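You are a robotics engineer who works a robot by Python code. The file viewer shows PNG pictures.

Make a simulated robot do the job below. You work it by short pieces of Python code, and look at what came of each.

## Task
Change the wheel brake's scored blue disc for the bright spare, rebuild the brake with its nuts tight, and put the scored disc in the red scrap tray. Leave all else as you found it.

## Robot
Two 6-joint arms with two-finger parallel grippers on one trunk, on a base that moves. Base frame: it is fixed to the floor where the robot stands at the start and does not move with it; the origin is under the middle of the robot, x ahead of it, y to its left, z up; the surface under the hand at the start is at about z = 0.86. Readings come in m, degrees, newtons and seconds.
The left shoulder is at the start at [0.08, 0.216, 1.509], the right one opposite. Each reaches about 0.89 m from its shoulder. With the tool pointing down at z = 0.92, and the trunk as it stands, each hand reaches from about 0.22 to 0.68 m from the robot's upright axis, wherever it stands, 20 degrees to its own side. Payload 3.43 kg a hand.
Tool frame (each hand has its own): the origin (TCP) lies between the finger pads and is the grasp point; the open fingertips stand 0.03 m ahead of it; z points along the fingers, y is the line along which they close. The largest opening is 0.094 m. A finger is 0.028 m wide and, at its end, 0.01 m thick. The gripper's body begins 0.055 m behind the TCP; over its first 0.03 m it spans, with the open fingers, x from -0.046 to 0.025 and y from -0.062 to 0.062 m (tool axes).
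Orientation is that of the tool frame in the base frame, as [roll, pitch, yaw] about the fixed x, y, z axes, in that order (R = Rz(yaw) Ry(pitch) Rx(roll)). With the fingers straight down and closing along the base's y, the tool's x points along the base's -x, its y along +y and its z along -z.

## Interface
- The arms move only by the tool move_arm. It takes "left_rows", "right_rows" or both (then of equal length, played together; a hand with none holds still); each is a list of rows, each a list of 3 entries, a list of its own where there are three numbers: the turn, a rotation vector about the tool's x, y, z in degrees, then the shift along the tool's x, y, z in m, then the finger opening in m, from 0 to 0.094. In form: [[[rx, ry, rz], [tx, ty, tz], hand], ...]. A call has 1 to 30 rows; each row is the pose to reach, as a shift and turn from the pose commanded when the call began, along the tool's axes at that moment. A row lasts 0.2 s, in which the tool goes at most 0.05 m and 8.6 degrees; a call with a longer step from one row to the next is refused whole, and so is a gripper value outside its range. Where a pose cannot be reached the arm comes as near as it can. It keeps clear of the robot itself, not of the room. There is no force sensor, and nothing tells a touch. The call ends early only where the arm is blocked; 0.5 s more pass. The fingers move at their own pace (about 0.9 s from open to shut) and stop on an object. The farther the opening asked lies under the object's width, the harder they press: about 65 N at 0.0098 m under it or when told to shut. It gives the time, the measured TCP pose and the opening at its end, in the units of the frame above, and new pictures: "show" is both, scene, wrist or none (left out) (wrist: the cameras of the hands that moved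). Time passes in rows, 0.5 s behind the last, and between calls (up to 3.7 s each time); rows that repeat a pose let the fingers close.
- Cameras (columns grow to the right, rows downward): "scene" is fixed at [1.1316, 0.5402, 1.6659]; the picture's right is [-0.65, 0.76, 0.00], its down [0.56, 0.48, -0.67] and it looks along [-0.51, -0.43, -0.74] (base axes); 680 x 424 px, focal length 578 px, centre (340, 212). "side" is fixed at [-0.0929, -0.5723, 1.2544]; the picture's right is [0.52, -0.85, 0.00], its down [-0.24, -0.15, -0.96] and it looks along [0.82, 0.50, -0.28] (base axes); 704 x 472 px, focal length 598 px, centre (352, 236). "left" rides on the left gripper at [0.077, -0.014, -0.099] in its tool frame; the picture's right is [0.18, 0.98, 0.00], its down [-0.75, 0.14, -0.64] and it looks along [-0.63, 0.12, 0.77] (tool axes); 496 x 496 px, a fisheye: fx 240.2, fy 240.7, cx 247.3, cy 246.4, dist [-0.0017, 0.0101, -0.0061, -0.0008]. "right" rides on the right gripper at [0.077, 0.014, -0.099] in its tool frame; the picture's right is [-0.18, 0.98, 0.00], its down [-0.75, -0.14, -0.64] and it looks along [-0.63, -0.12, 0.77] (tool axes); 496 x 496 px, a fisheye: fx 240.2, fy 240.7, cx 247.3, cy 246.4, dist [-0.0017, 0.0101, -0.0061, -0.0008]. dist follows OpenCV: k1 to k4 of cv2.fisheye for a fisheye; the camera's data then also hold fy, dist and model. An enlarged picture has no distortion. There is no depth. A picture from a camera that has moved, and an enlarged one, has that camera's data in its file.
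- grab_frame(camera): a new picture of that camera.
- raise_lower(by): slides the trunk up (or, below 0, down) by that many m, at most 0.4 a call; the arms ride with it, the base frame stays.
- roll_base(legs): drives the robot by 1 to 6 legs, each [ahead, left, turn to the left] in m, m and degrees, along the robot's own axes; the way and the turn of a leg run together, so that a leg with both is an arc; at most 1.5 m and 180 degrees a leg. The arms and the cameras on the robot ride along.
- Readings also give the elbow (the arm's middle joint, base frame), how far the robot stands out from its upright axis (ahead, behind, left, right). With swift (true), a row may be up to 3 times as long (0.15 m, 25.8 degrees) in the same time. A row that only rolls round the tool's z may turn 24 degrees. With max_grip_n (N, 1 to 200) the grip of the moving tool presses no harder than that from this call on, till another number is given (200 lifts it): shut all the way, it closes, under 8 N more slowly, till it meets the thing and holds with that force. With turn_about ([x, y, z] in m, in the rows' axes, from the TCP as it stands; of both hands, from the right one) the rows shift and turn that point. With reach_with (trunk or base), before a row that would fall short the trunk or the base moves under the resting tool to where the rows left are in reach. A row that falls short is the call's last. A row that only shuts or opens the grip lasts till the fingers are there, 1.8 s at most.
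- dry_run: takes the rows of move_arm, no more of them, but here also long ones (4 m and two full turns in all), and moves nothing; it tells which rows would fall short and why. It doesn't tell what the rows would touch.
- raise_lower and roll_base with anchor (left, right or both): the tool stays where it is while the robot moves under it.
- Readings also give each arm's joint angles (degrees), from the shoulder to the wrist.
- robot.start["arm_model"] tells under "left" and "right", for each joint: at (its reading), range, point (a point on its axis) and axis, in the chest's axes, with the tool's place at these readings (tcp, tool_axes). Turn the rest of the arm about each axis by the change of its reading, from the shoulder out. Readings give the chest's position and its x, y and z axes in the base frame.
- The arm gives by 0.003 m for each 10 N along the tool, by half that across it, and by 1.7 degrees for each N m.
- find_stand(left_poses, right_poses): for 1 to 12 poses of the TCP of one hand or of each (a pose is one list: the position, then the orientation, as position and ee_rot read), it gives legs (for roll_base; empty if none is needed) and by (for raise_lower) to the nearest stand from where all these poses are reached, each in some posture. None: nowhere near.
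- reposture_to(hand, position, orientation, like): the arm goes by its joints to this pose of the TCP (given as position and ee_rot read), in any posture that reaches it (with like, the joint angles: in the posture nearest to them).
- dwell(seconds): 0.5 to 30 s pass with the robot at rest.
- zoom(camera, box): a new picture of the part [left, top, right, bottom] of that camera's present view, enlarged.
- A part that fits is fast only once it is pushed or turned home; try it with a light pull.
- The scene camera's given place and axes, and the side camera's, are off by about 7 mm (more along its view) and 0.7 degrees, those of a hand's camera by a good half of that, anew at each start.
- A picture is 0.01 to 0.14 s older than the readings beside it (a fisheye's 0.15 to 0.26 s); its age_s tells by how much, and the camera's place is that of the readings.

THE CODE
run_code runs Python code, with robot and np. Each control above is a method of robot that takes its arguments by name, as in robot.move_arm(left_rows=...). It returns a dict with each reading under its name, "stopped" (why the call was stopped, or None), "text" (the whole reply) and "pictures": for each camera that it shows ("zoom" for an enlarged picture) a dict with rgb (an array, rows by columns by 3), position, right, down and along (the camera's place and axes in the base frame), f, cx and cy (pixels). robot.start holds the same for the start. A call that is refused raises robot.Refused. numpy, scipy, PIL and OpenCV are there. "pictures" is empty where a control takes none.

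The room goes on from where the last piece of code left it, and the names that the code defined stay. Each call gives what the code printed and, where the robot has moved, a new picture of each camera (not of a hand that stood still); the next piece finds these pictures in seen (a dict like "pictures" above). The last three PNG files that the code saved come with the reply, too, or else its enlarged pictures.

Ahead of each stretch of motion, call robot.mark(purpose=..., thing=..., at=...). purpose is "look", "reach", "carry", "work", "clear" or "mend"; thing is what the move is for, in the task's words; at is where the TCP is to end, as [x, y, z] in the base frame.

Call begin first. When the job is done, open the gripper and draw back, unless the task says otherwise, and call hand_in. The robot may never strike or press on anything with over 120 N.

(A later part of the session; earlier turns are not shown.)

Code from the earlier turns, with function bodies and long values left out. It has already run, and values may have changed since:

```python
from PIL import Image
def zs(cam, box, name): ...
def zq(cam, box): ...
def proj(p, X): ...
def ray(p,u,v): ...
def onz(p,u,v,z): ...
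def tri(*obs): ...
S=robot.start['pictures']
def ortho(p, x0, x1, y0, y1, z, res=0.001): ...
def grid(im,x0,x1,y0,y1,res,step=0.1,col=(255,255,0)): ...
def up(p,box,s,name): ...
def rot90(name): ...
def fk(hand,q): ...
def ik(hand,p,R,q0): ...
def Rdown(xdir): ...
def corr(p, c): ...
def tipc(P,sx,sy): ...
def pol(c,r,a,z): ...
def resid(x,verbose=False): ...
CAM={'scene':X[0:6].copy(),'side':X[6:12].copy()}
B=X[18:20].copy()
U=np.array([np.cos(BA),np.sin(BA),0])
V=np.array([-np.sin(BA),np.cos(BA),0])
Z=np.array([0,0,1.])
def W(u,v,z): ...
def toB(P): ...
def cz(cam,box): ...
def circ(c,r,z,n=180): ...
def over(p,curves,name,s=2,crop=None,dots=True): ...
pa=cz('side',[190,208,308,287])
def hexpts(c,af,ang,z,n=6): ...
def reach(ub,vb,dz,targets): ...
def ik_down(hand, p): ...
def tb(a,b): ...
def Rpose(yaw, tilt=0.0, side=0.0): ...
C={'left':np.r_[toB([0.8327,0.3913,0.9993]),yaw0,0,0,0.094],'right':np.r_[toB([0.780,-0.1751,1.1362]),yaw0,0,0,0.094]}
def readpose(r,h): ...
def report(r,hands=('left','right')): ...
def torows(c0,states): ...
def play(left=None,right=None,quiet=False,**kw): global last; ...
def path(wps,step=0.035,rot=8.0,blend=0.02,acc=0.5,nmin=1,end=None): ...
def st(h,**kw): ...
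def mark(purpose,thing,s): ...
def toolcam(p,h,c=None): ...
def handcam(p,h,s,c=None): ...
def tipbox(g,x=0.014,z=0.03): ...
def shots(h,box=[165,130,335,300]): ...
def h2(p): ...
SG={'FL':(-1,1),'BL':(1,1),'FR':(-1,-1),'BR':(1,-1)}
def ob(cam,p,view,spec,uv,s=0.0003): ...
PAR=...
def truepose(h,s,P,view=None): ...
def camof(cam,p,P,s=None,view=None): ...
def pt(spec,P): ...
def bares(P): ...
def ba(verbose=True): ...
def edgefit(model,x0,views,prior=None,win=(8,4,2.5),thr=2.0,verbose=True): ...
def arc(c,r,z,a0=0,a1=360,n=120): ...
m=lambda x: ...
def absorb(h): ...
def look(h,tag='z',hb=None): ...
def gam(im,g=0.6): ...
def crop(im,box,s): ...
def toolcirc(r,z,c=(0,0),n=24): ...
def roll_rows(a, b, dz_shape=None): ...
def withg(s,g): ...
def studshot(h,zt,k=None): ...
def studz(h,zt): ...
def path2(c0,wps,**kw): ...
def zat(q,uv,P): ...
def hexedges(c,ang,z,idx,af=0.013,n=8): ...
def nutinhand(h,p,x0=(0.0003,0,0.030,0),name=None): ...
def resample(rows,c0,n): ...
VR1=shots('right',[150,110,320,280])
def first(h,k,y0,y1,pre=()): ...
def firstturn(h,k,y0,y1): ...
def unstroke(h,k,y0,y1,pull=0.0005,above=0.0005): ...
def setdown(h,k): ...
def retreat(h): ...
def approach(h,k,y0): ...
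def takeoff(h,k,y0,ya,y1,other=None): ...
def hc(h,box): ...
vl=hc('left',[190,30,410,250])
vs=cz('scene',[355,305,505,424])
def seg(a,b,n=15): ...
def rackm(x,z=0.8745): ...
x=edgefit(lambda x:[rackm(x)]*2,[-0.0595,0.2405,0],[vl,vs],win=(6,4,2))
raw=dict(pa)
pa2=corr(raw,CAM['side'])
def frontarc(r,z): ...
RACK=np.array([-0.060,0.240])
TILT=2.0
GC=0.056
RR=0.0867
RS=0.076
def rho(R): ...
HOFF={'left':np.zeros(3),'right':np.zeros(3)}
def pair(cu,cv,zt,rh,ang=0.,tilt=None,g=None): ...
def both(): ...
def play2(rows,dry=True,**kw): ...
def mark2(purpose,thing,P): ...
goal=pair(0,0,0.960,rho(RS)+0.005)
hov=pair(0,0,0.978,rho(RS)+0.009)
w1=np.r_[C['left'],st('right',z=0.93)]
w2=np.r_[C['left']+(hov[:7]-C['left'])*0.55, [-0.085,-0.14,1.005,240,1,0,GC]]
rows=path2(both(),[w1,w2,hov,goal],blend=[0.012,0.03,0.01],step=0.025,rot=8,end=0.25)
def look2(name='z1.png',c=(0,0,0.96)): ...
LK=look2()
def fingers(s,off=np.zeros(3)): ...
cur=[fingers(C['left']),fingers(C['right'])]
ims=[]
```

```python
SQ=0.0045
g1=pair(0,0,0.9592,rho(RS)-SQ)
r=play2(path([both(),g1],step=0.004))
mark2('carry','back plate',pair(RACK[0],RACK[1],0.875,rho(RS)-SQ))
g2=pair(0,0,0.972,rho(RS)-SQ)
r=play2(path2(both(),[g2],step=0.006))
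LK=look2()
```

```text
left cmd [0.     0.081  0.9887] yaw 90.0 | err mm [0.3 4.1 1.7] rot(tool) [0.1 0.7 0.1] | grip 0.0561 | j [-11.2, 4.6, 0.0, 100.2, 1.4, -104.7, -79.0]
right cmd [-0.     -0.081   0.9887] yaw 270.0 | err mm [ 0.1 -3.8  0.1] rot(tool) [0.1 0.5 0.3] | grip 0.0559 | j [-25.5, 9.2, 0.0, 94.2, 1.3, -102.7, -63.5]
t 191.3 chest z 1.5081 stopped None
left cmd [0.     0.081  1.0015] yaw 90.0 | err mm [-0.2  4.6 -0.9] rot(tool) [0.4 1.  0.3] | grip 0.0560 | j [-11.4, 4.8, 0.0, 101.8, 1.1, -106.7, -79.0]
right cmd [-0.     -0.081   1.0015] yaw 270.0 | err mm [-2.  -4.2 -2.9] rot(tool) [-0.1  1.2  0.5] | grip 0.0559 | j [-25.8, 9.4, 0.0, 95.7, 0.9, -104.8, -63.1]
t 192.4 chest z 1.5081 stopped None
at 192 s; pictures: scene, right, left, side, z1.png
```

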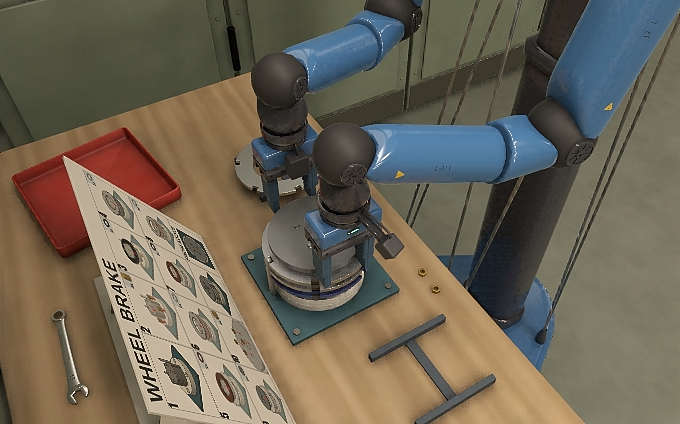

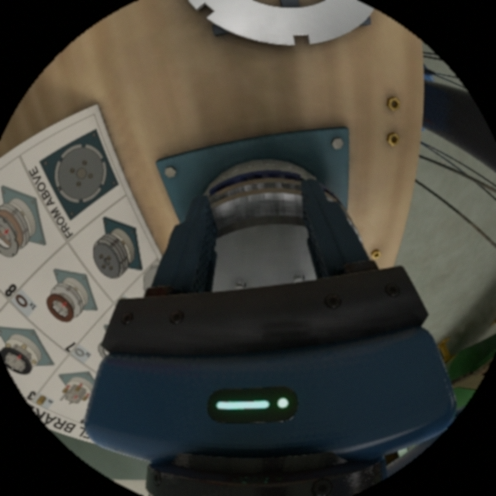

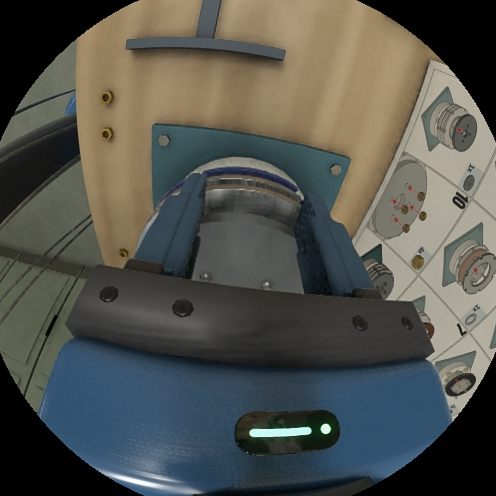

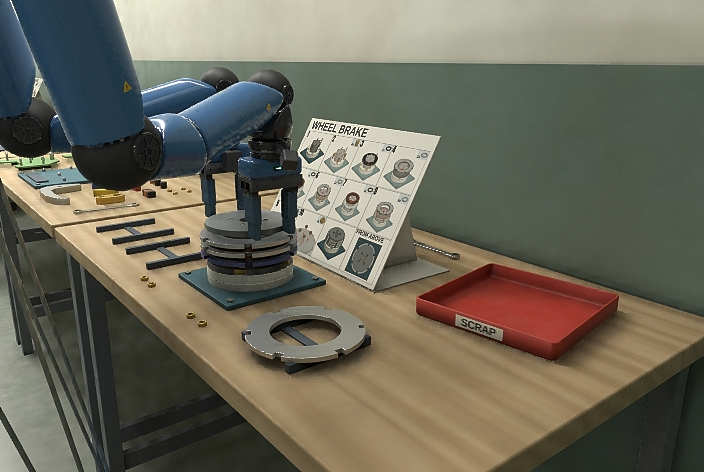

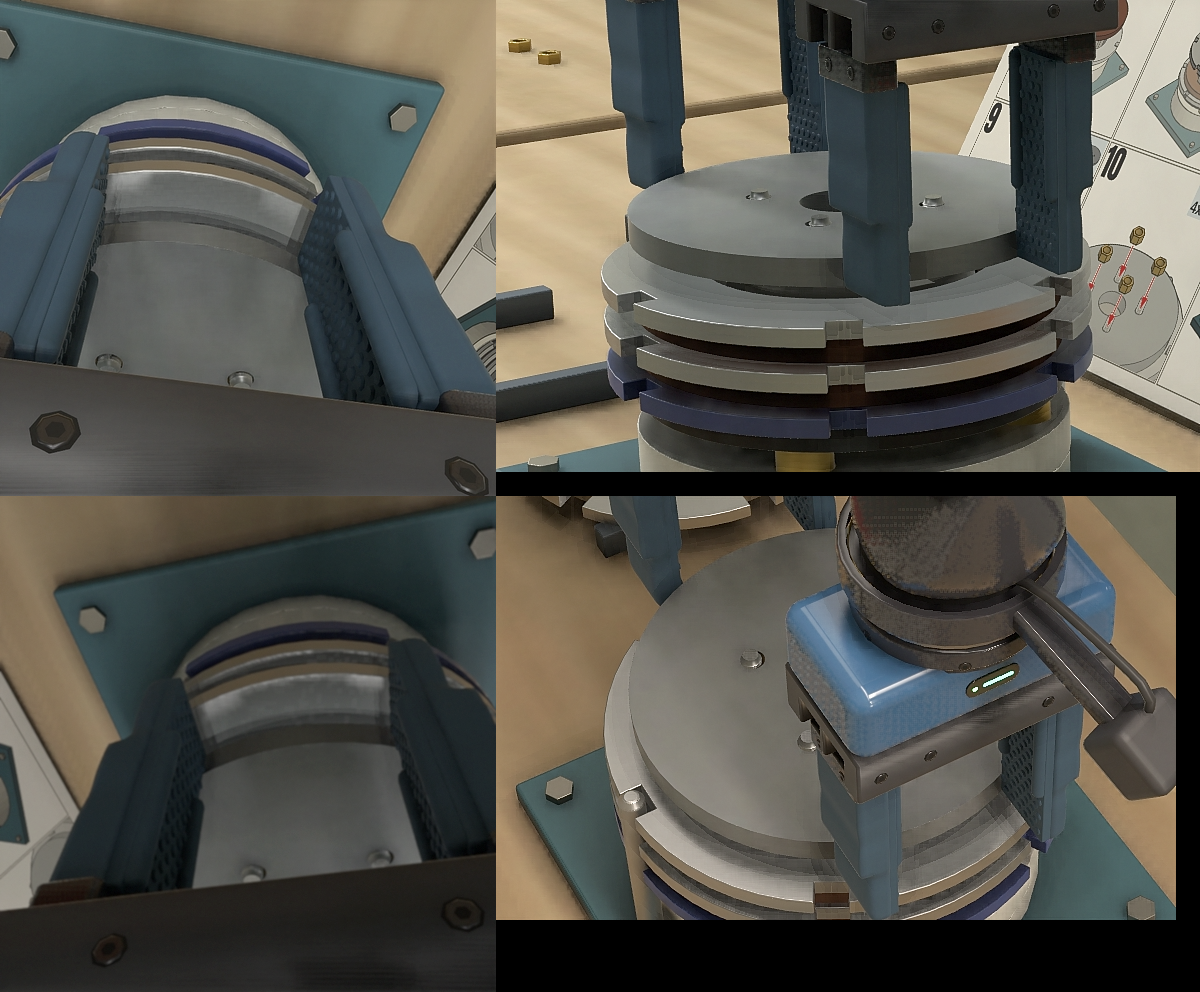

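```python
def disc(x,r,dz=0.,a0=0,a1=360,n=120):
    # x: u,v,z,slope_u,slope_v
    a=np.radians(np.linspace(a0,a1,n))
    def f(a):
        du,dv=r*np.cos(a),r*np.sin(a)
        return np.array([B[0],B[1],0])+np.outer(x[0]+du,U)+np.outer(x[1]+dv,V)+np.outer(x[2]+dz+x[3]*du+x[4]*dv,Z)
    return np.stack([f(a),f(a+0.01)],1)
def fitdisc(L,x0,R,th,rin=None,name=None,win=(7,4,2)):
    def m(x):
        a=[disc(x,R),disc(x,R,-th,170,310,50)]; b=[disc(x,R),disc(x,R,-th,0,125,40)]
        if rin: a.append(disc(x,rin,n=60)); b.append(disc(x,rin,n=60))
        return [np.vstack(a),np.vstack(b)]
    x=edgefit(m,x0,[L['side'],L['scene']],prior=[0.004,0.004,0.004,0.03,0.03],win=win)
    if name: Image.fromarray(np.vstack([over(L['side'],[m(x)[0][:,0]],None,s=1)[:,:680],over(L['scene'],[m(x)[1][:,0]],None,s=1)])).save(name)
    return x
x=fitdisc(LK,[0,0,0.980,0,0],RS,0.010,name='z2.png')
SQ=0.0053
rs=rho(RS)-SQ
W1=pair(0,0,0.995,rs); W2=pair(RACK[0],RACK[1],0.992,rs); W3=pair(RACK[0],RACK[1],0.884,rs)
rows=path2(both(),[W1,W2,W3],blend=[0.008,0.03],step=0.022,acc=0.3,end=0.25); print(len(rows))
r=play2(rows)
LK=look2(c=(RACK[0],RACK[1],0.885))
```

```text
fit [ 0.00e+00  6.00e-04  9.79e-01 -1.20e-03  7.00e-04] n 264 inl 0.87 med 0.22
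21
left cmd [-0.06    0.3202  0.9135] yaw 90.0 | err mm [1.7 5.1 0.7] rot(tool) [0.1 1.  0.5] | grip 0.0564 | j [27.4, 0.2, 0.0, 91.6, 0.8, -92.4, -118.3]
right cmd [-0.06    0.1598  0.9135] yaw 270.0 | err mm [-0.9 -3.9 -4.2] rot(tool) [-0.2  1.   0.7] | grip 0.0561 | j [-53.2, 31.6, 0.0, 46.0, 0.7, -76.8, -35.9]
t 197.0 chest z 1.5092 stopped None
at 197 s; pictures: scene, right, left, side, z2.png, z1.png
```

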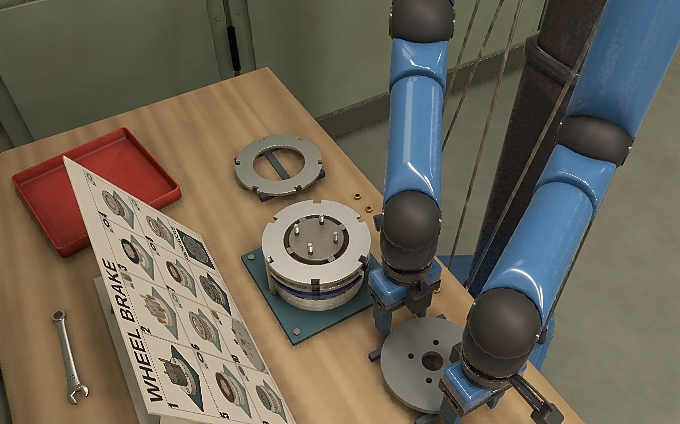

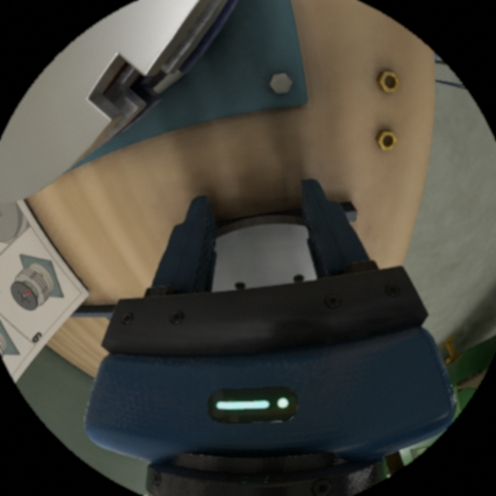

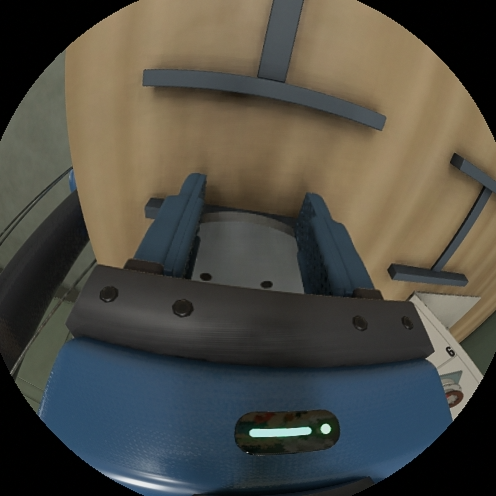

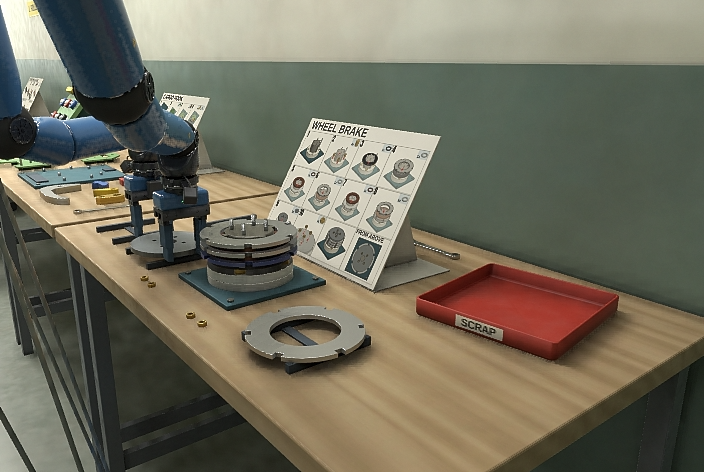

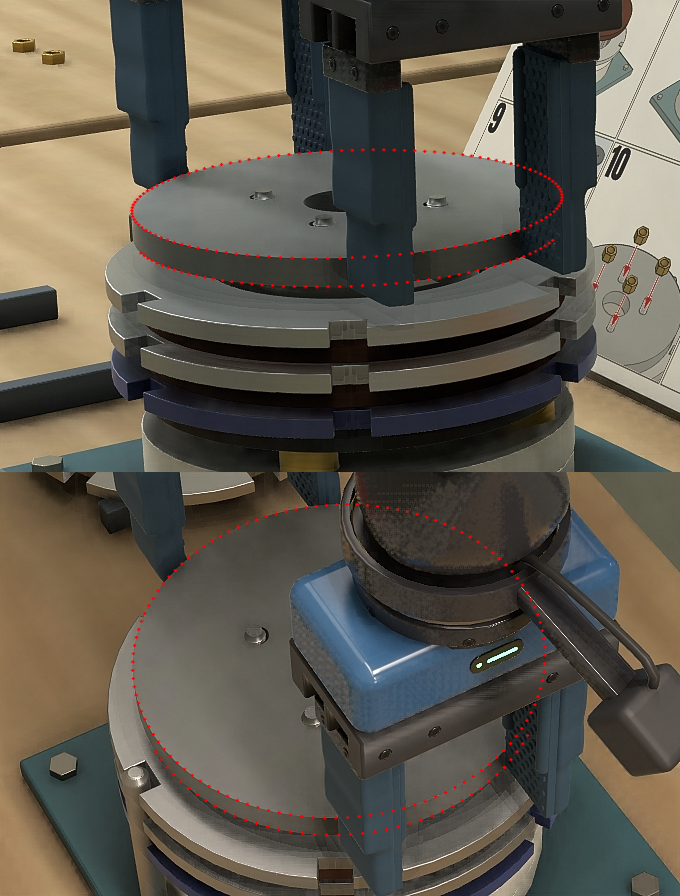

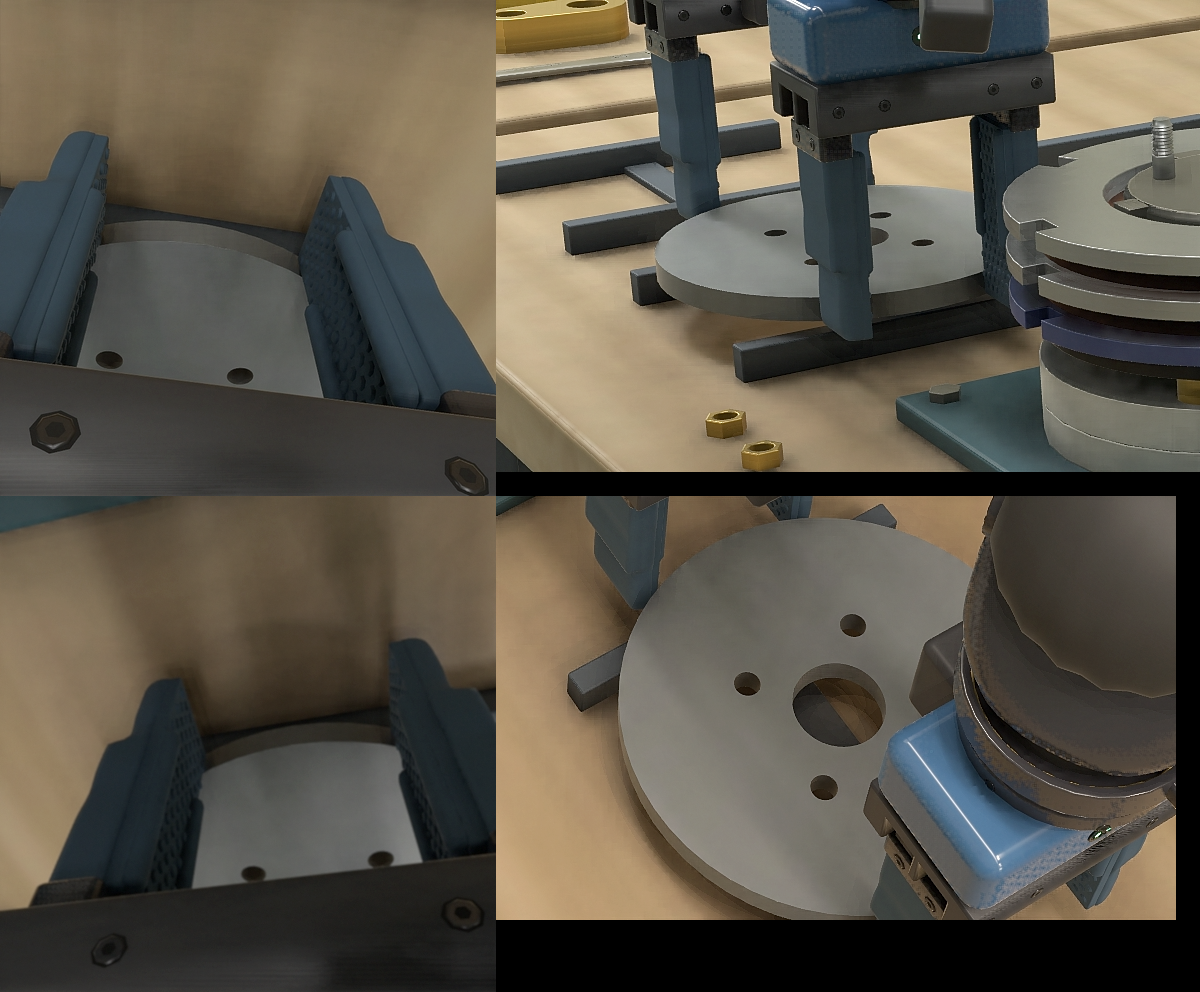

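```python
x=fitdisc(LK,[RACK[0],RACK[1],0.891,0,0.02],RS,0.010)
ZRACK=0.8745
g=pair(RACK[0],RACK[1],ZRACK-0.0003,rs); o=pair(RACK[0],RACK[1],ZRACK-0.0003,rho(RS)+0.005)
rows=path([both(),g],step=0.004,acc=0.6,end=0.4); rows+=path([g,o],step=0.005,acc=0.6)
r=play2(rows)
LK=look2(c=(RACK[0],RACK[1],0.885))
hub=cz('scene',[260,200,374,271]); hub2=cz('side',[190,195,308,274])
over(hub,[],'z2.png',s=2); over(hub2,[],'z3.png',s=2);
```

```text
fit [-0.0592  0.2412  0.8905 -0.0065  0.0244] n 254 inl 0.91 med 0.24
left cmd [-0.06    0.3305  0.9037] yaw 90.0 | err mm [0.3 0.5 1.4] rot(tool) [ 0.2 -0.1  0.2] | grip 0.0559 | j [28.9, 1.1, 0.0, 89.1, 1.6, -91.3, -119.5]
right cmd [-0.06    0.1495  0.9037] yaw 270.0 | err mm [0.3 0.6 0.3] rot(tool) [ 0.  -0.1  0.3] | grip 0.0561 | j [-52.6, 30.3, 0.0, 47.2, 1.2, -75.8, -37.0]
t 199.2 chest z 1.5087 stopped None
at 199 s; pictures: scene, right, left, side, z1.png, z2.png, z3.png
```

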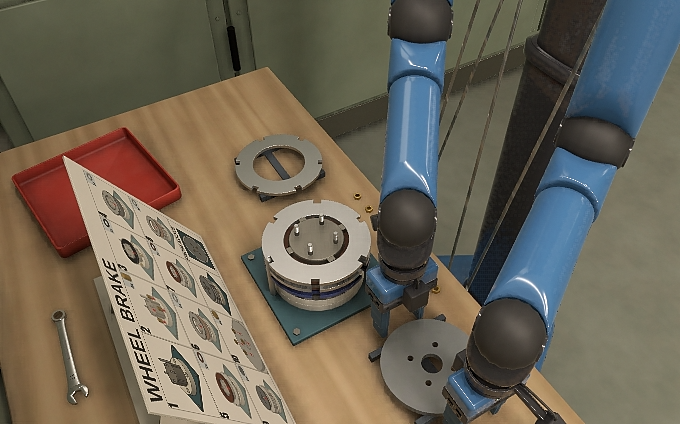

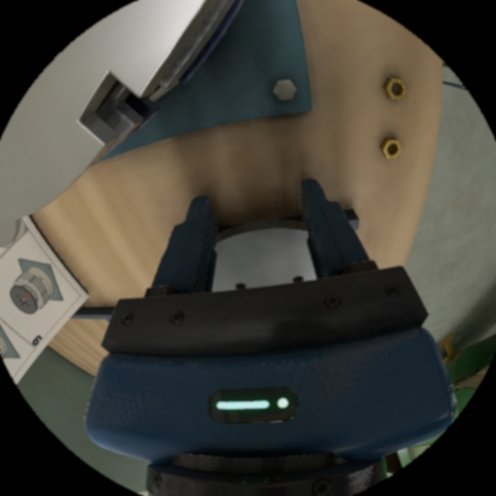

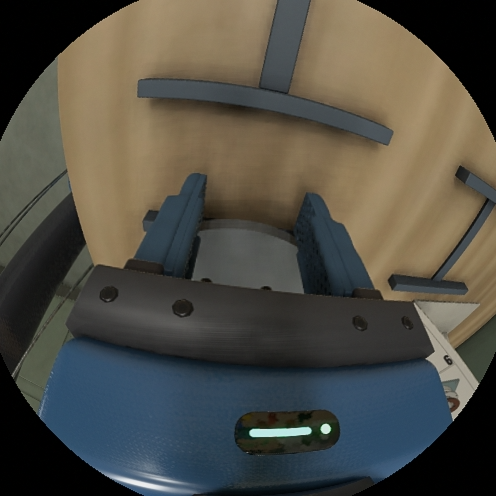

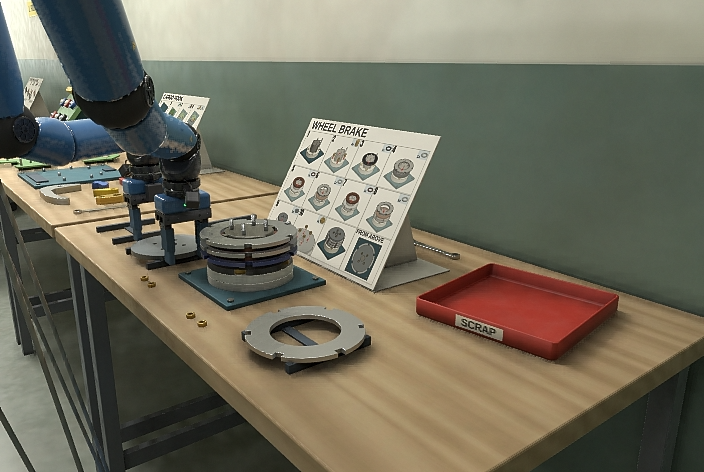

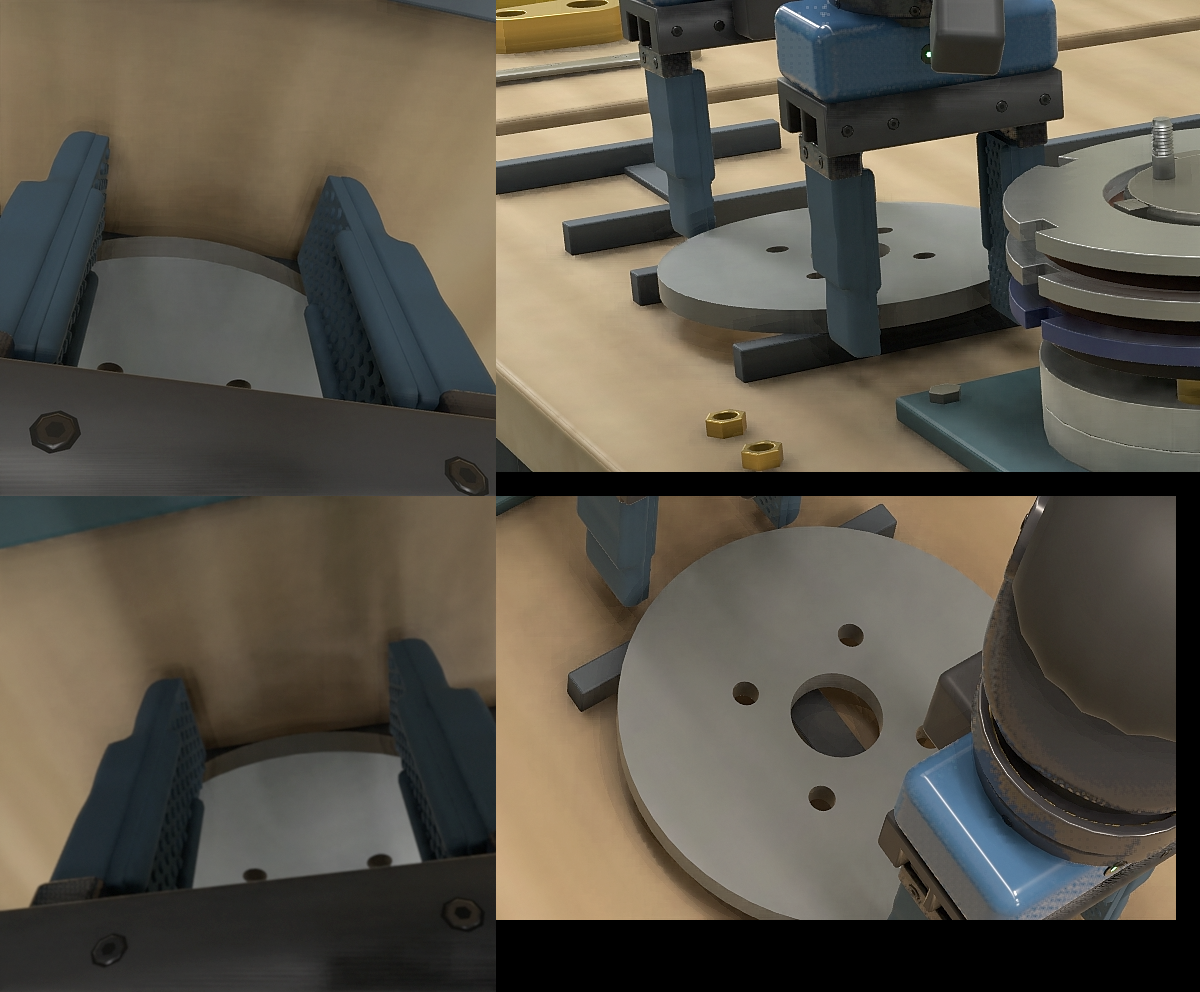

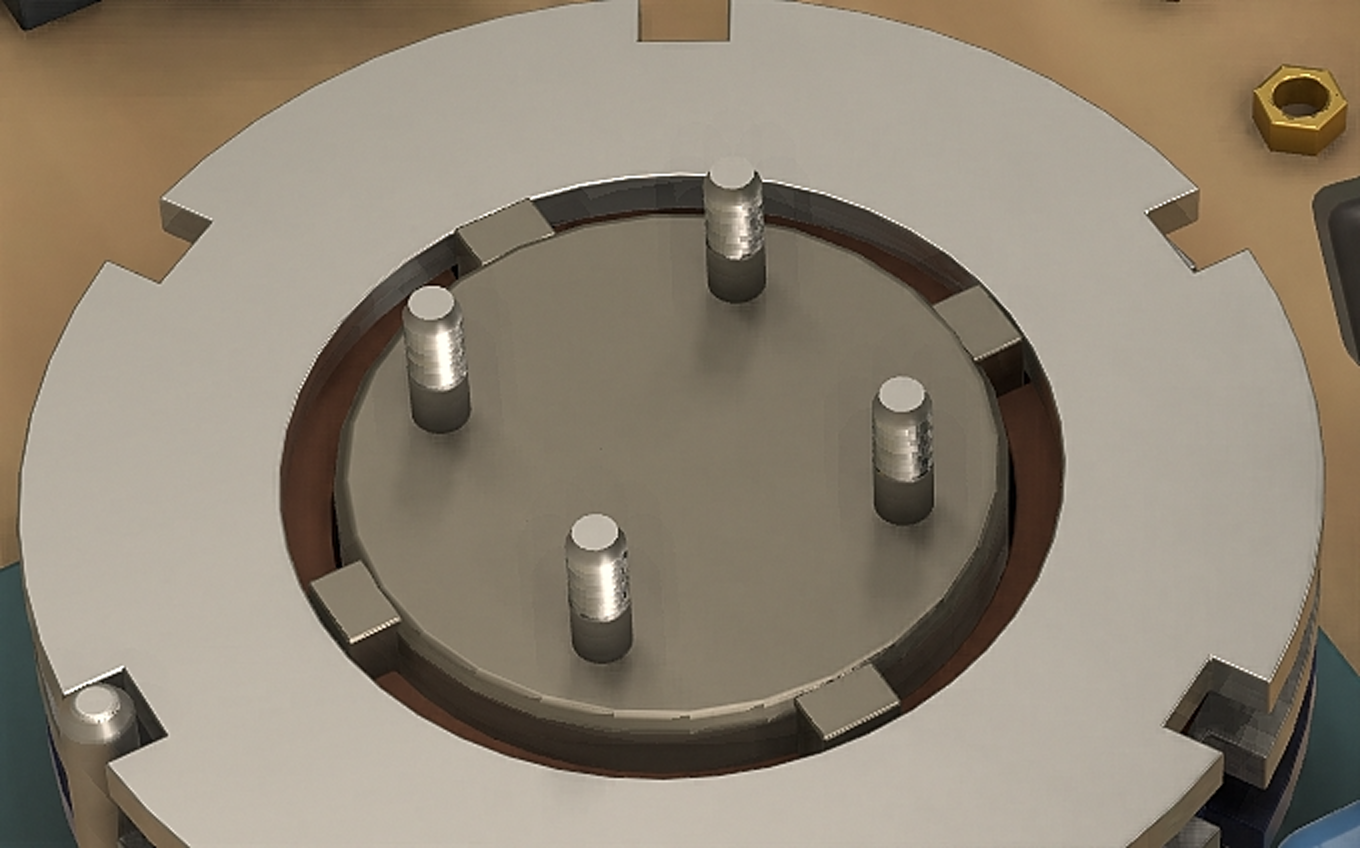

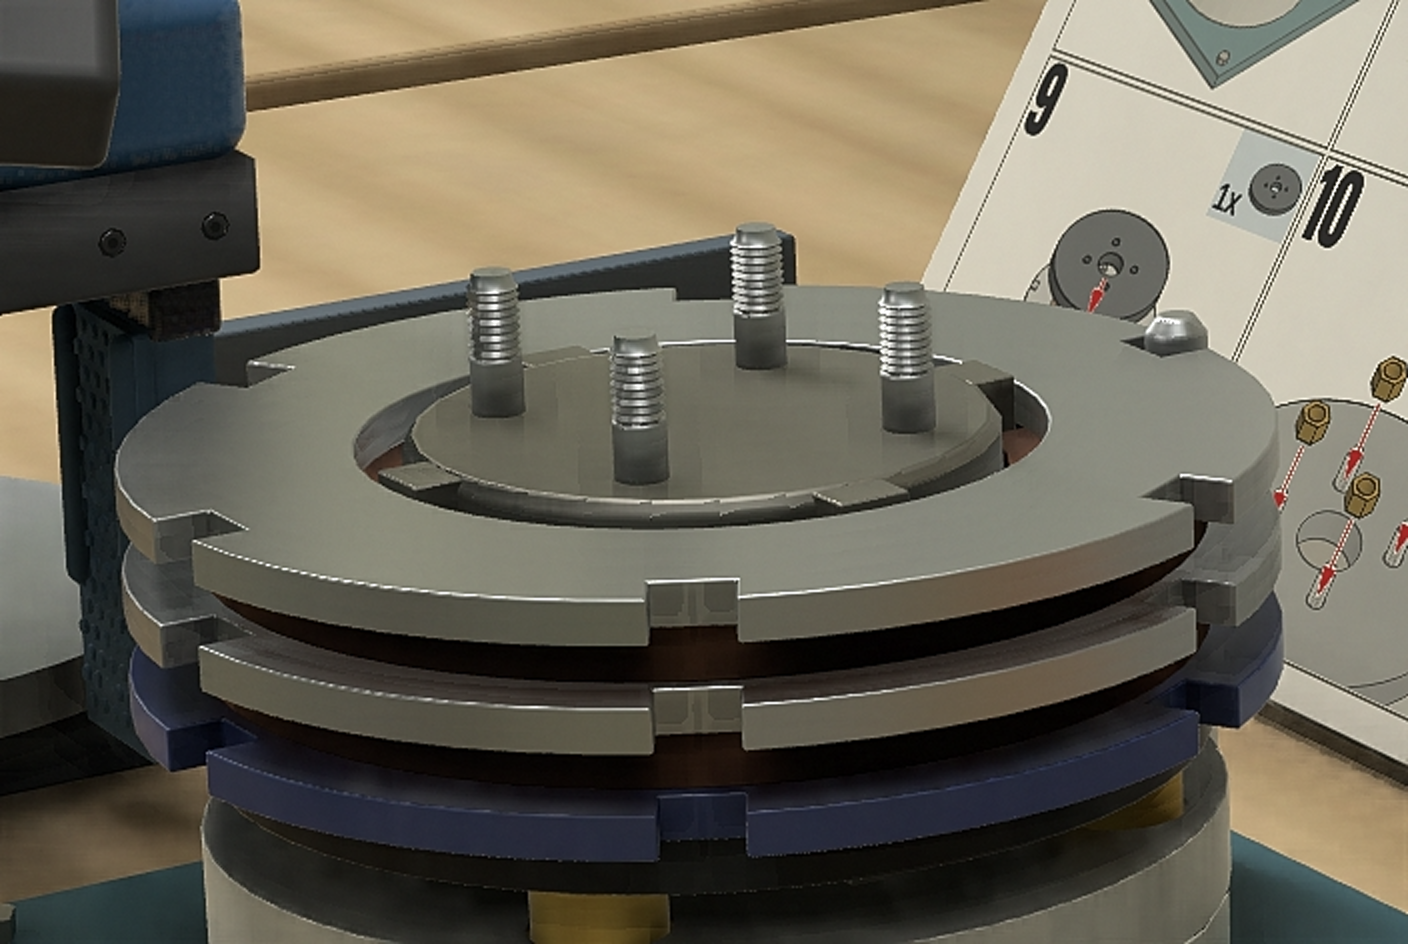

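```python
POS={'plate':fitdisc(LK,[RACK[0],RACK[1],0.8845,0,0],RS,0.010)}
ZH=0.993
def cur_pair():
    a,b=C['left'],C['right']; t=np.radians(a[4]); c=(a[:3]-HOFF['left']+b[:3]-HOFF['right'])/2
    return c[0],c[1],c[2]-0.03*np.cos(t)+0.014*np.sin(t),np.linalg.norm((a[:3]-HOFF['left']-b[:3]+HOFF['right'])[:2])/2-0.014*np.cos(t)-0.03*np.sin(t),a[3]-90
def transit(cu,cv,zt,R,ang=0.,b1=0.03,b2=0.012,step=0.032,gap=0.006,zh=None):
    u,v,z,rh,a=cur_pair(); ro=rho(R)+gap; zh=zh or ZH+0.002
    return path([both(),pair(u,v,zh,rh,a),pair(cu,cv,zh,ro+0.003,ang),pair(cu,cv,zt,ro,ang)],blend=[b1,b2],step=step,acc=0.4,end=0.3)
def squeeze(P0,cu,cv,zt,R,ang=0.): return path([P0,pair(cu,cv,zt,rho(R)-SQ,ang)],step=0.006,acc=0.7,end=0.45)
def grasp(name,cu,cv,zt,R,ang=0.,**kw):
    rows=transit(cu,cv,zt,R,ang,**kw); rows+=squeeze(rows[-1],cu,cv,zt,R,ang)
    mark2('reach',name,rows[-1]); return play2(rows)
r=grasp('top rotor disc',0,0,0.948,RR)
LK=look2()
```

```text
fit [-5.890e-02  2.414e-01  8.840e-01 -5.000e-04  1.000e-04] n 242 inl 0.91 med 0.24
left cmd [0.     0.0916 0.9775] yaw 90.0 | err mm [0.9 4.5 0.2] rot(tool) [ 0.1  0.8 -0. ] | grip 0.0559 | j [-9.7, 4.0, 0.0, 98.7, 1.3, -102.6, -80.4]
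right cmd [-0.     -0.0916  0.9775] yaw 270.0 | err mm [-1.2 -2.1 -0.8] rot(tool) [0.  0.7 0.6] | grip 0.0561 | j [-24.4, 8.2, 0.0, 93.2, 1.1, -100.8, -64.5]
t 203.4 chest z 1.5087 stopped None
at 203 s; pictures: scene, right, left, side, z1.png
```

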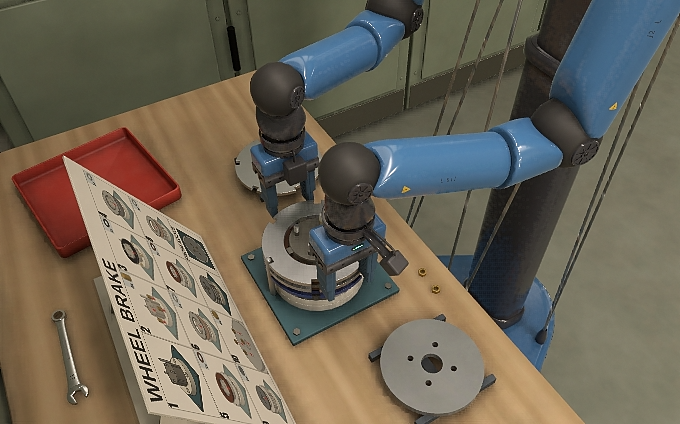

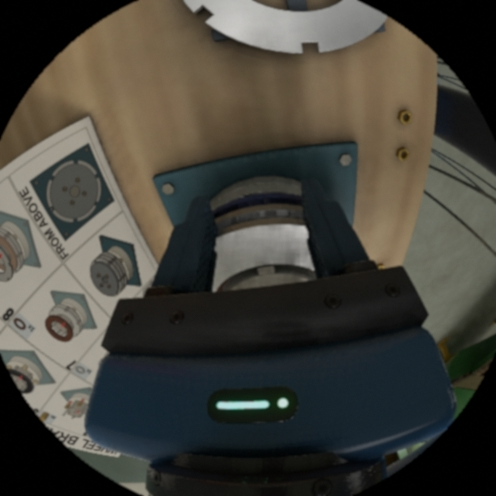

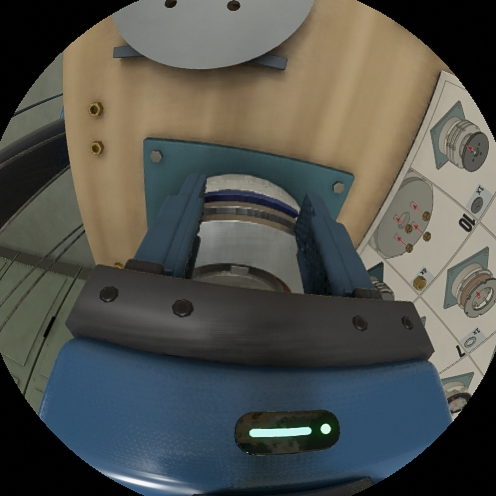

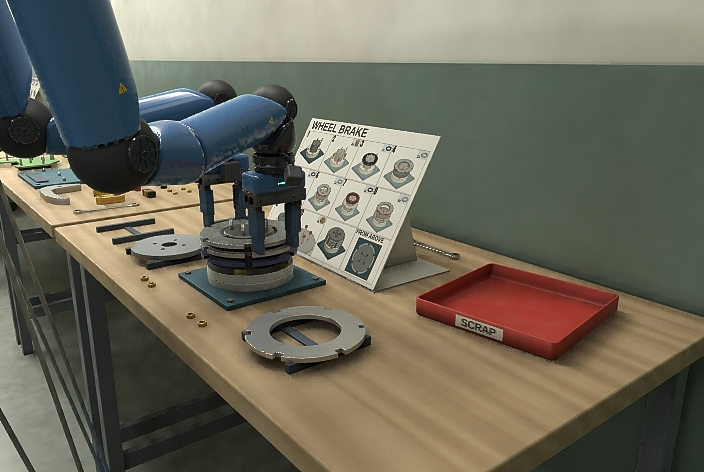

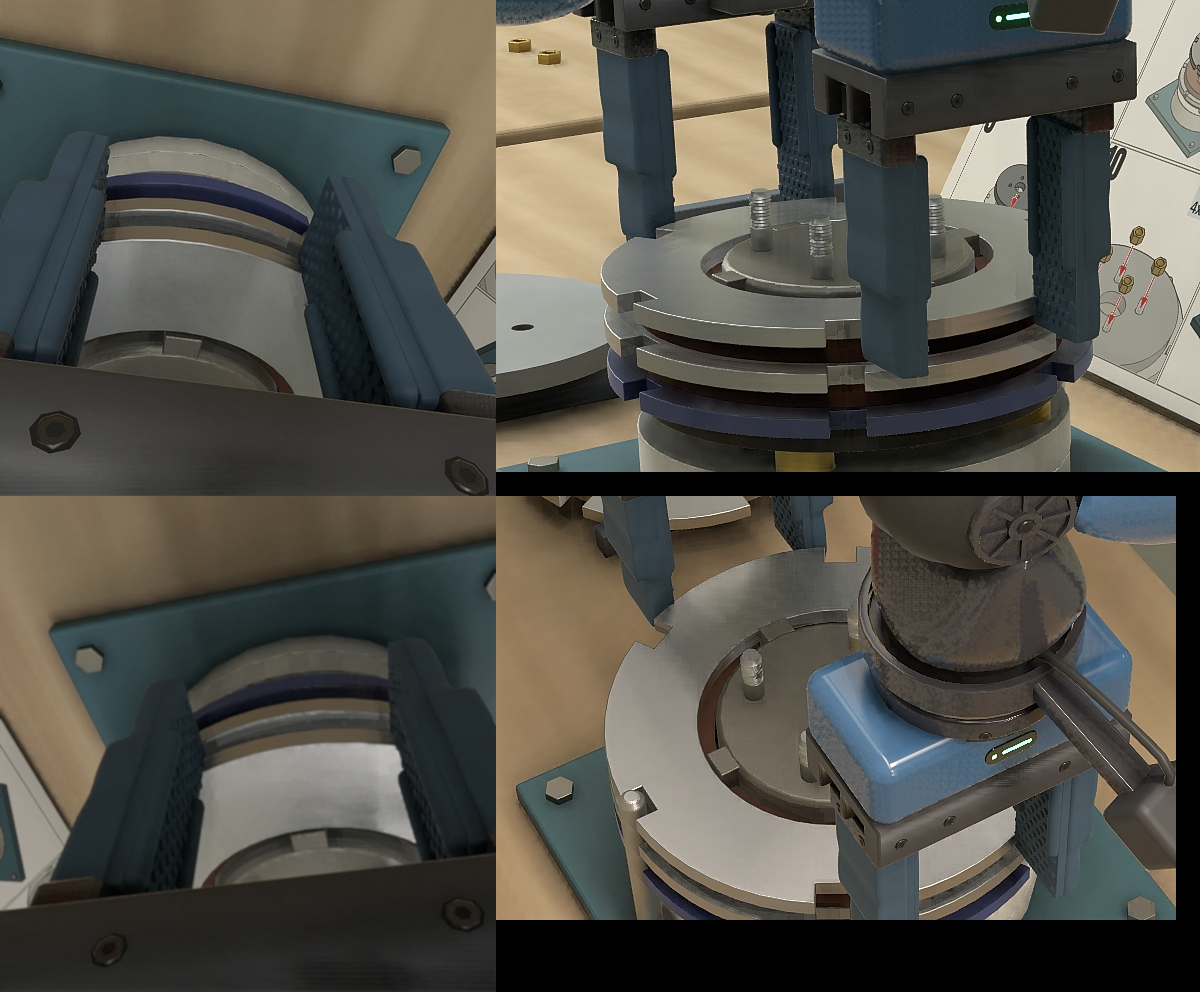

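```python
rr=rho(RR)-SQ
mark2('carry','top rotor disc',pair(RACK[0],RACK[1],0.8815,rr))
r=play2(path2(both(),[pair(0,0,0.966,rr)],step=0.008))
LK=look2(); HOV={'R8':LK}
def notchedges(x,ang,rout=0.0865,rin=0.0765,hw=0.0066):
    out=[]
    for k in range(6):
        a=np.radians(ang+60*k); e=np.array([np.cos(a),np.sin(a)]); t=np.array([-e[1],e[0]])
        def P(r,s):
            d=r*e+s*t; return (x[0]+d[0],x[1]+d[1],x[2]+x[3]*d[0]+x[4]*d[1])
        out+=[seg(P(rin,-hw),P(rout,-hw),6),seg(P(rin,hw),P(rout,hw),6),seg(P(rin,-hw),P(rin,hw),6)]
    return np.vstack(out)
def rotorrim(x,ang,R,dz=0,sel=range(6)):
    return np.vstack([disc(x,R,dz,ang+60*k+6,ang+60*k+54,16) for k in sel])
def fitrotor(views,x0,name=None,win=(7,4,2),dims=(0.0865,0.052),free=False):
    def m(x):
        d=x[6:8] if free else dims
        a=np.vstack([rotorrim(x,x[5],d[0]),disc(x,d[1],n=70),notchedges(x,x[5])]); return [a]*len(views)
    pr=[0.004,0.004,0.004,0.03,0.03,3]
    x=edgefit(m,list(x0)+(list(dims) if free else []),views,prior=pr+([0.002,0.002] if free else []),win=win)
    if name: Image.fromarray(np.vstack([over(v,[m(x)[0][:,0]],None,s=1)[:,:680] for v in views])).save(name)
    return x
fitrotor([hub,hub2],[0,0,0.9577,0,0,0],free=True,name='z2.png')
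x=fitrotor([LK['side'],LK['scene']],[0,0,0.974,0,0,0],name='z3.png')
```

```text
left cmd [0.     0.0916 0.9955] yaw 90.0 | err mm [-0.3  4.  -1.1] rot(tool) [0.3 1.1 0.1] | grip 0.0562 | j [-9.9, 4.3, 0.0, 101.2, 1.1, -105.7, -80.2]
right cmd [-0.     -0.0916  0.9955] yaw 270.0 | err mm [-0.3 -4.  -3.2] rot(tool) [-0.2  0.9  0.5] | grip 0.0561 | j [-24.4, 8.5, 0.0, 95.7, 1.0, -103.8, -64.5]
t 204.6 chest z 1.5082 stopped None
fit [2.000e-04 2.000e-04 9.577e-01 2.100e-03 7.000e-04 1.354e-01 8.680e-02
 5.230e-02] n 463 inl 0.88 med 0.27
fit [6.000e-04 4.000e-04 9.732e-01 6.000e-04 2.900e-03 3.017e-01] n 401 inl 0.73 med 0.53
at 205 s; pictures: scene, right, left, side, z1.png, z2.png, z3.png
```

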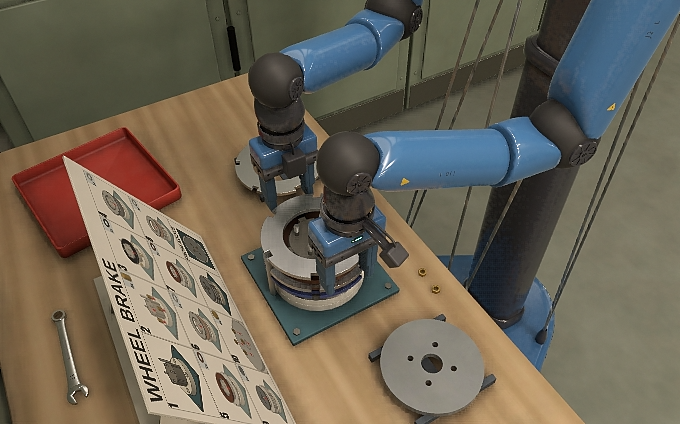

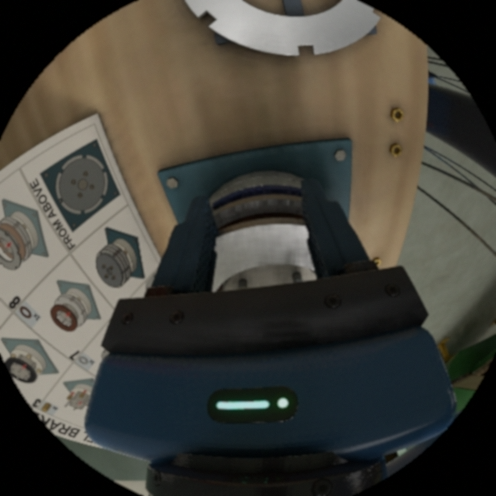

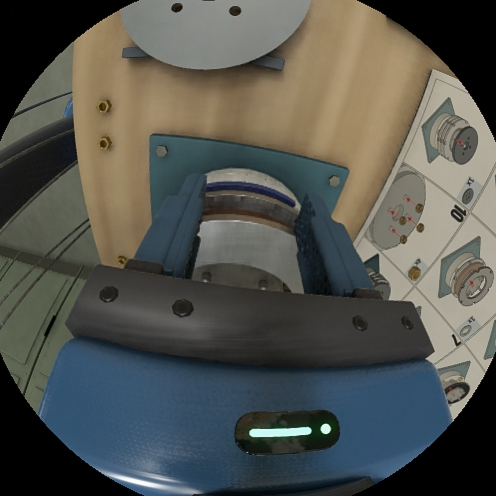

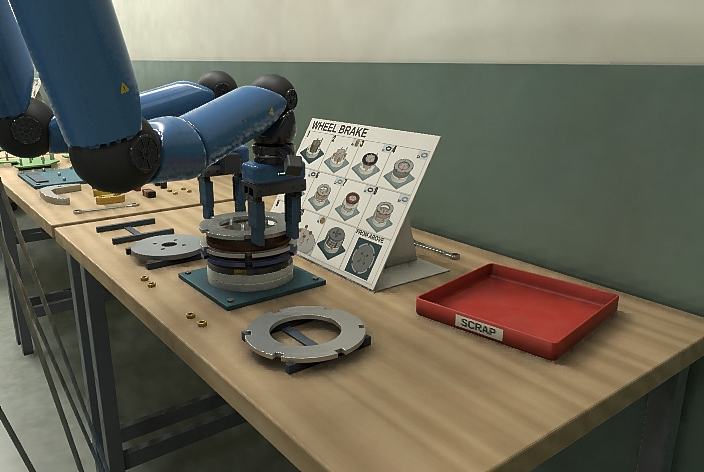

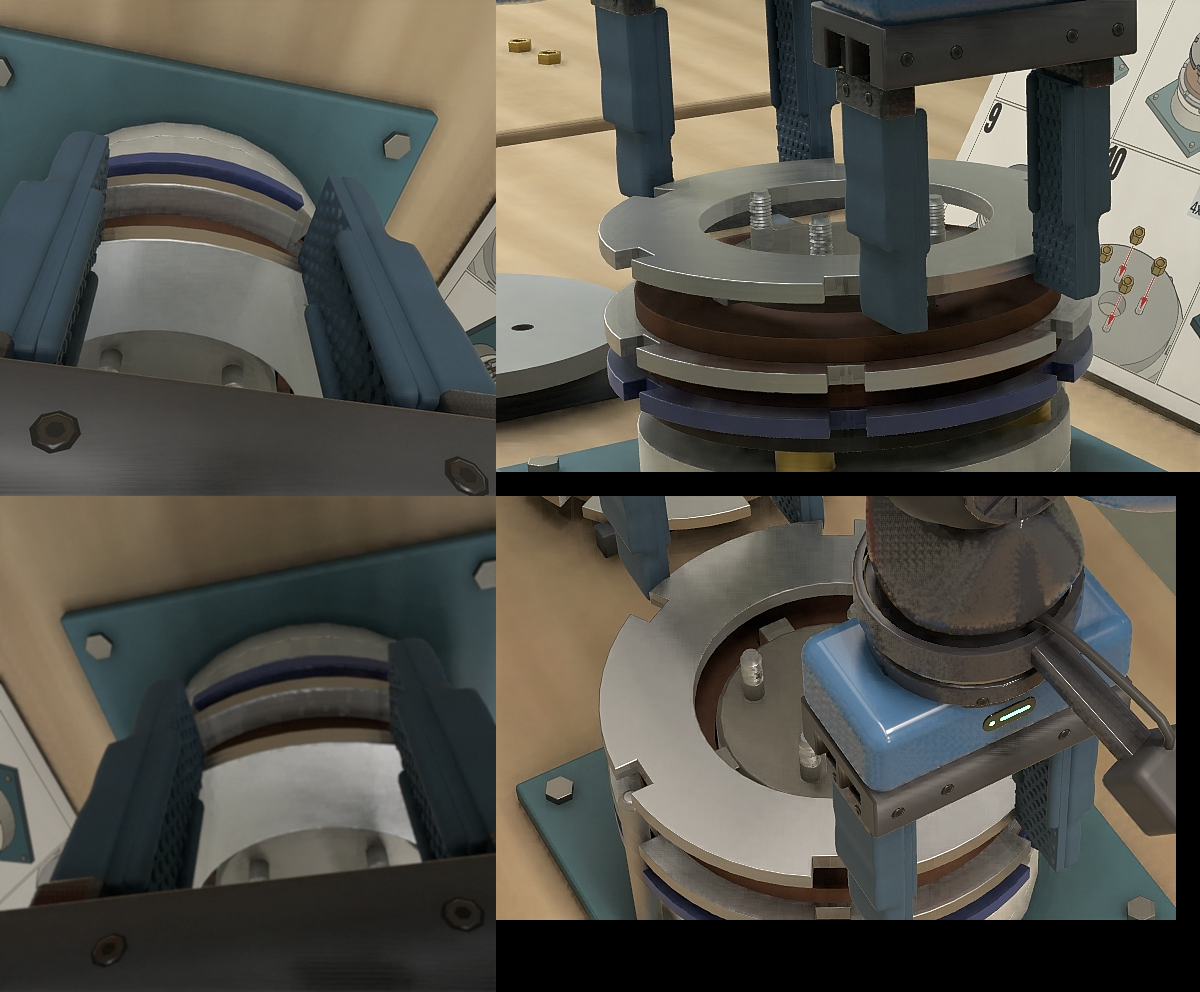

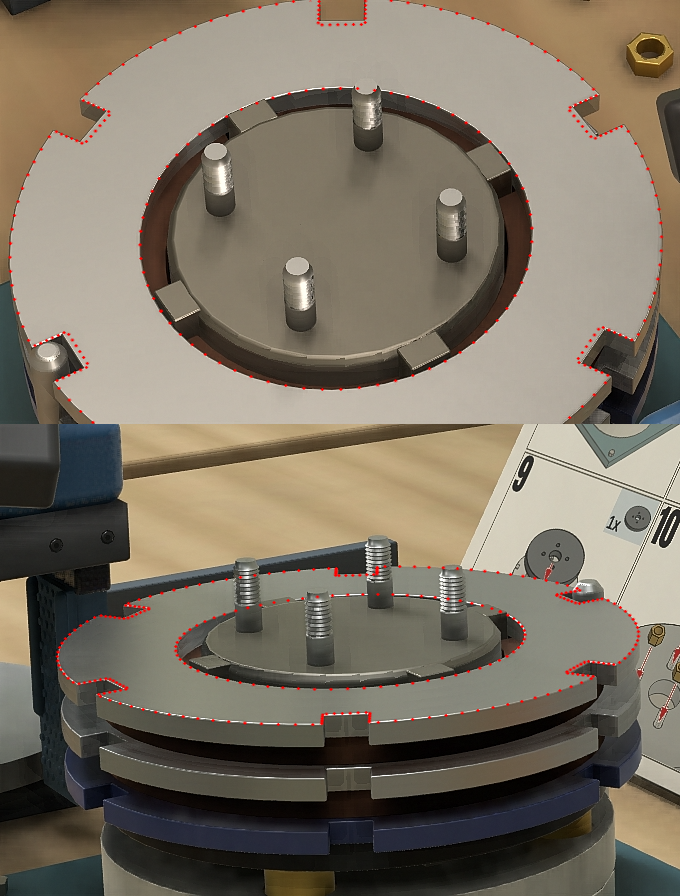

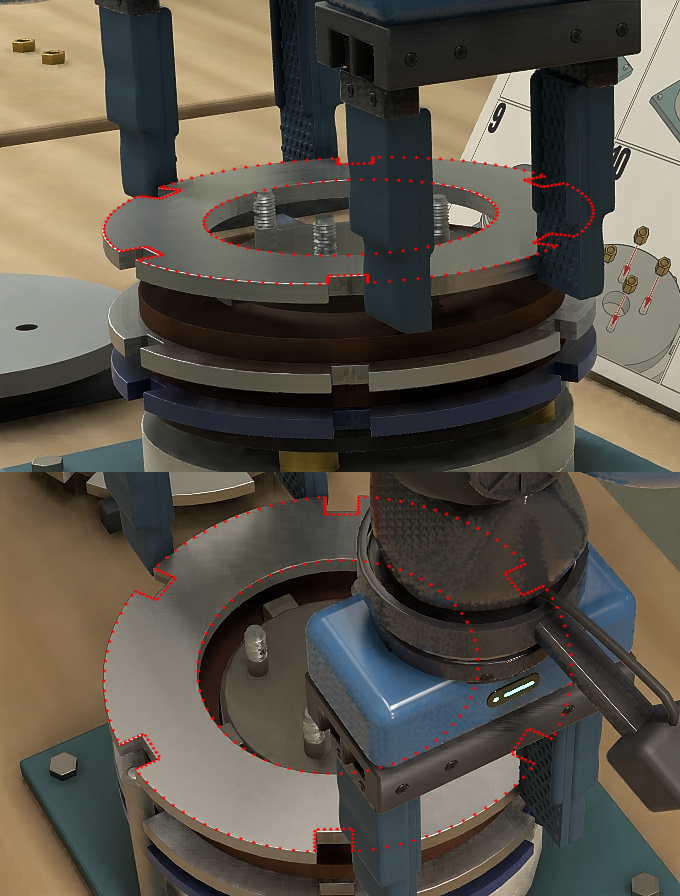

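```python
RR=0.0866; DIM=(0.0868,0.0523)
def carry_out(name,cu,cv,zt,R,ang=0.,zh=None,do_mark=True,step=0.026,b2=0.025,gap=0.006):
    u,v,z,rh,a=cur_pair(); zh=zh or ZH
    near=pair(cu,cv,zt+0.008,rh,ang); g=pair(cu,cv,zt,rh,ang); o=pair(cu,cv,zt,rho(R)+gap,ang)
    rows=path([both(),pair(u,v,zh+0.002,rh,a),pair(cu,cv,zh,rh,ang),g],blend=[0.008,b2],step=step,acc=0.27,end=0.14)
    rows+=path([g,o],step=0.006,acc=0.5,end=0.6)
    if do_mark: mark2('carry',name,g)
    return play2(rows)
r=carry_out('top rotor disc',RACK[0],RACK[1],0.881,RR,do_mark=False)
LK=look2(c=(RACK[0],RACK[1],0.89))
POS['R8']=fitrotor([LK['side'],LK['scene']],[RACK[0]+0.001,RACK[1]+0.001,0.891,0,0,0],dims=DIM)
hub=cz('scene',[260,200,374,271]); hub2=cz('side',[190,195,308,274])
over(hub,[disc([0,0,0.9507,0,0],0.076)[:,0],disc([0,0,0.9507,0,0],0.045)[:,0]],'z2.png',s=2);
```

```text
left cmd [-0.06    0.3428  0.9105] yaw 90.0 | err mm [2.6 2.  2.3] rot(tool) [ 0.  -0.1  0.4] | grip 0.0558 | j [30.5, 2.2, 0.0, 89.0, 1.6, -92.3, -121.2]
right cmd [-0.06    0.1372  0.9105] yaw 270.0 | err mm [ 0.5  1.3 -0.3] rot(tool) [ 0.1 -0.1  0.3] | grip 0.0561 | j [-51.8, 27.4, 0.0, 53.3, 1.2, -78.9, -37.7]
t 209.7 chest z 1.5083 stopped None
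fit [-5.900e-02  2.412e-01  8.907e-01  2.000e-03  6.000e-04  1.146e-01] n 373 inl 0.83 med 0.29
at 210 s; pictures: scene, right, left, side, z1.png, z2.png
```

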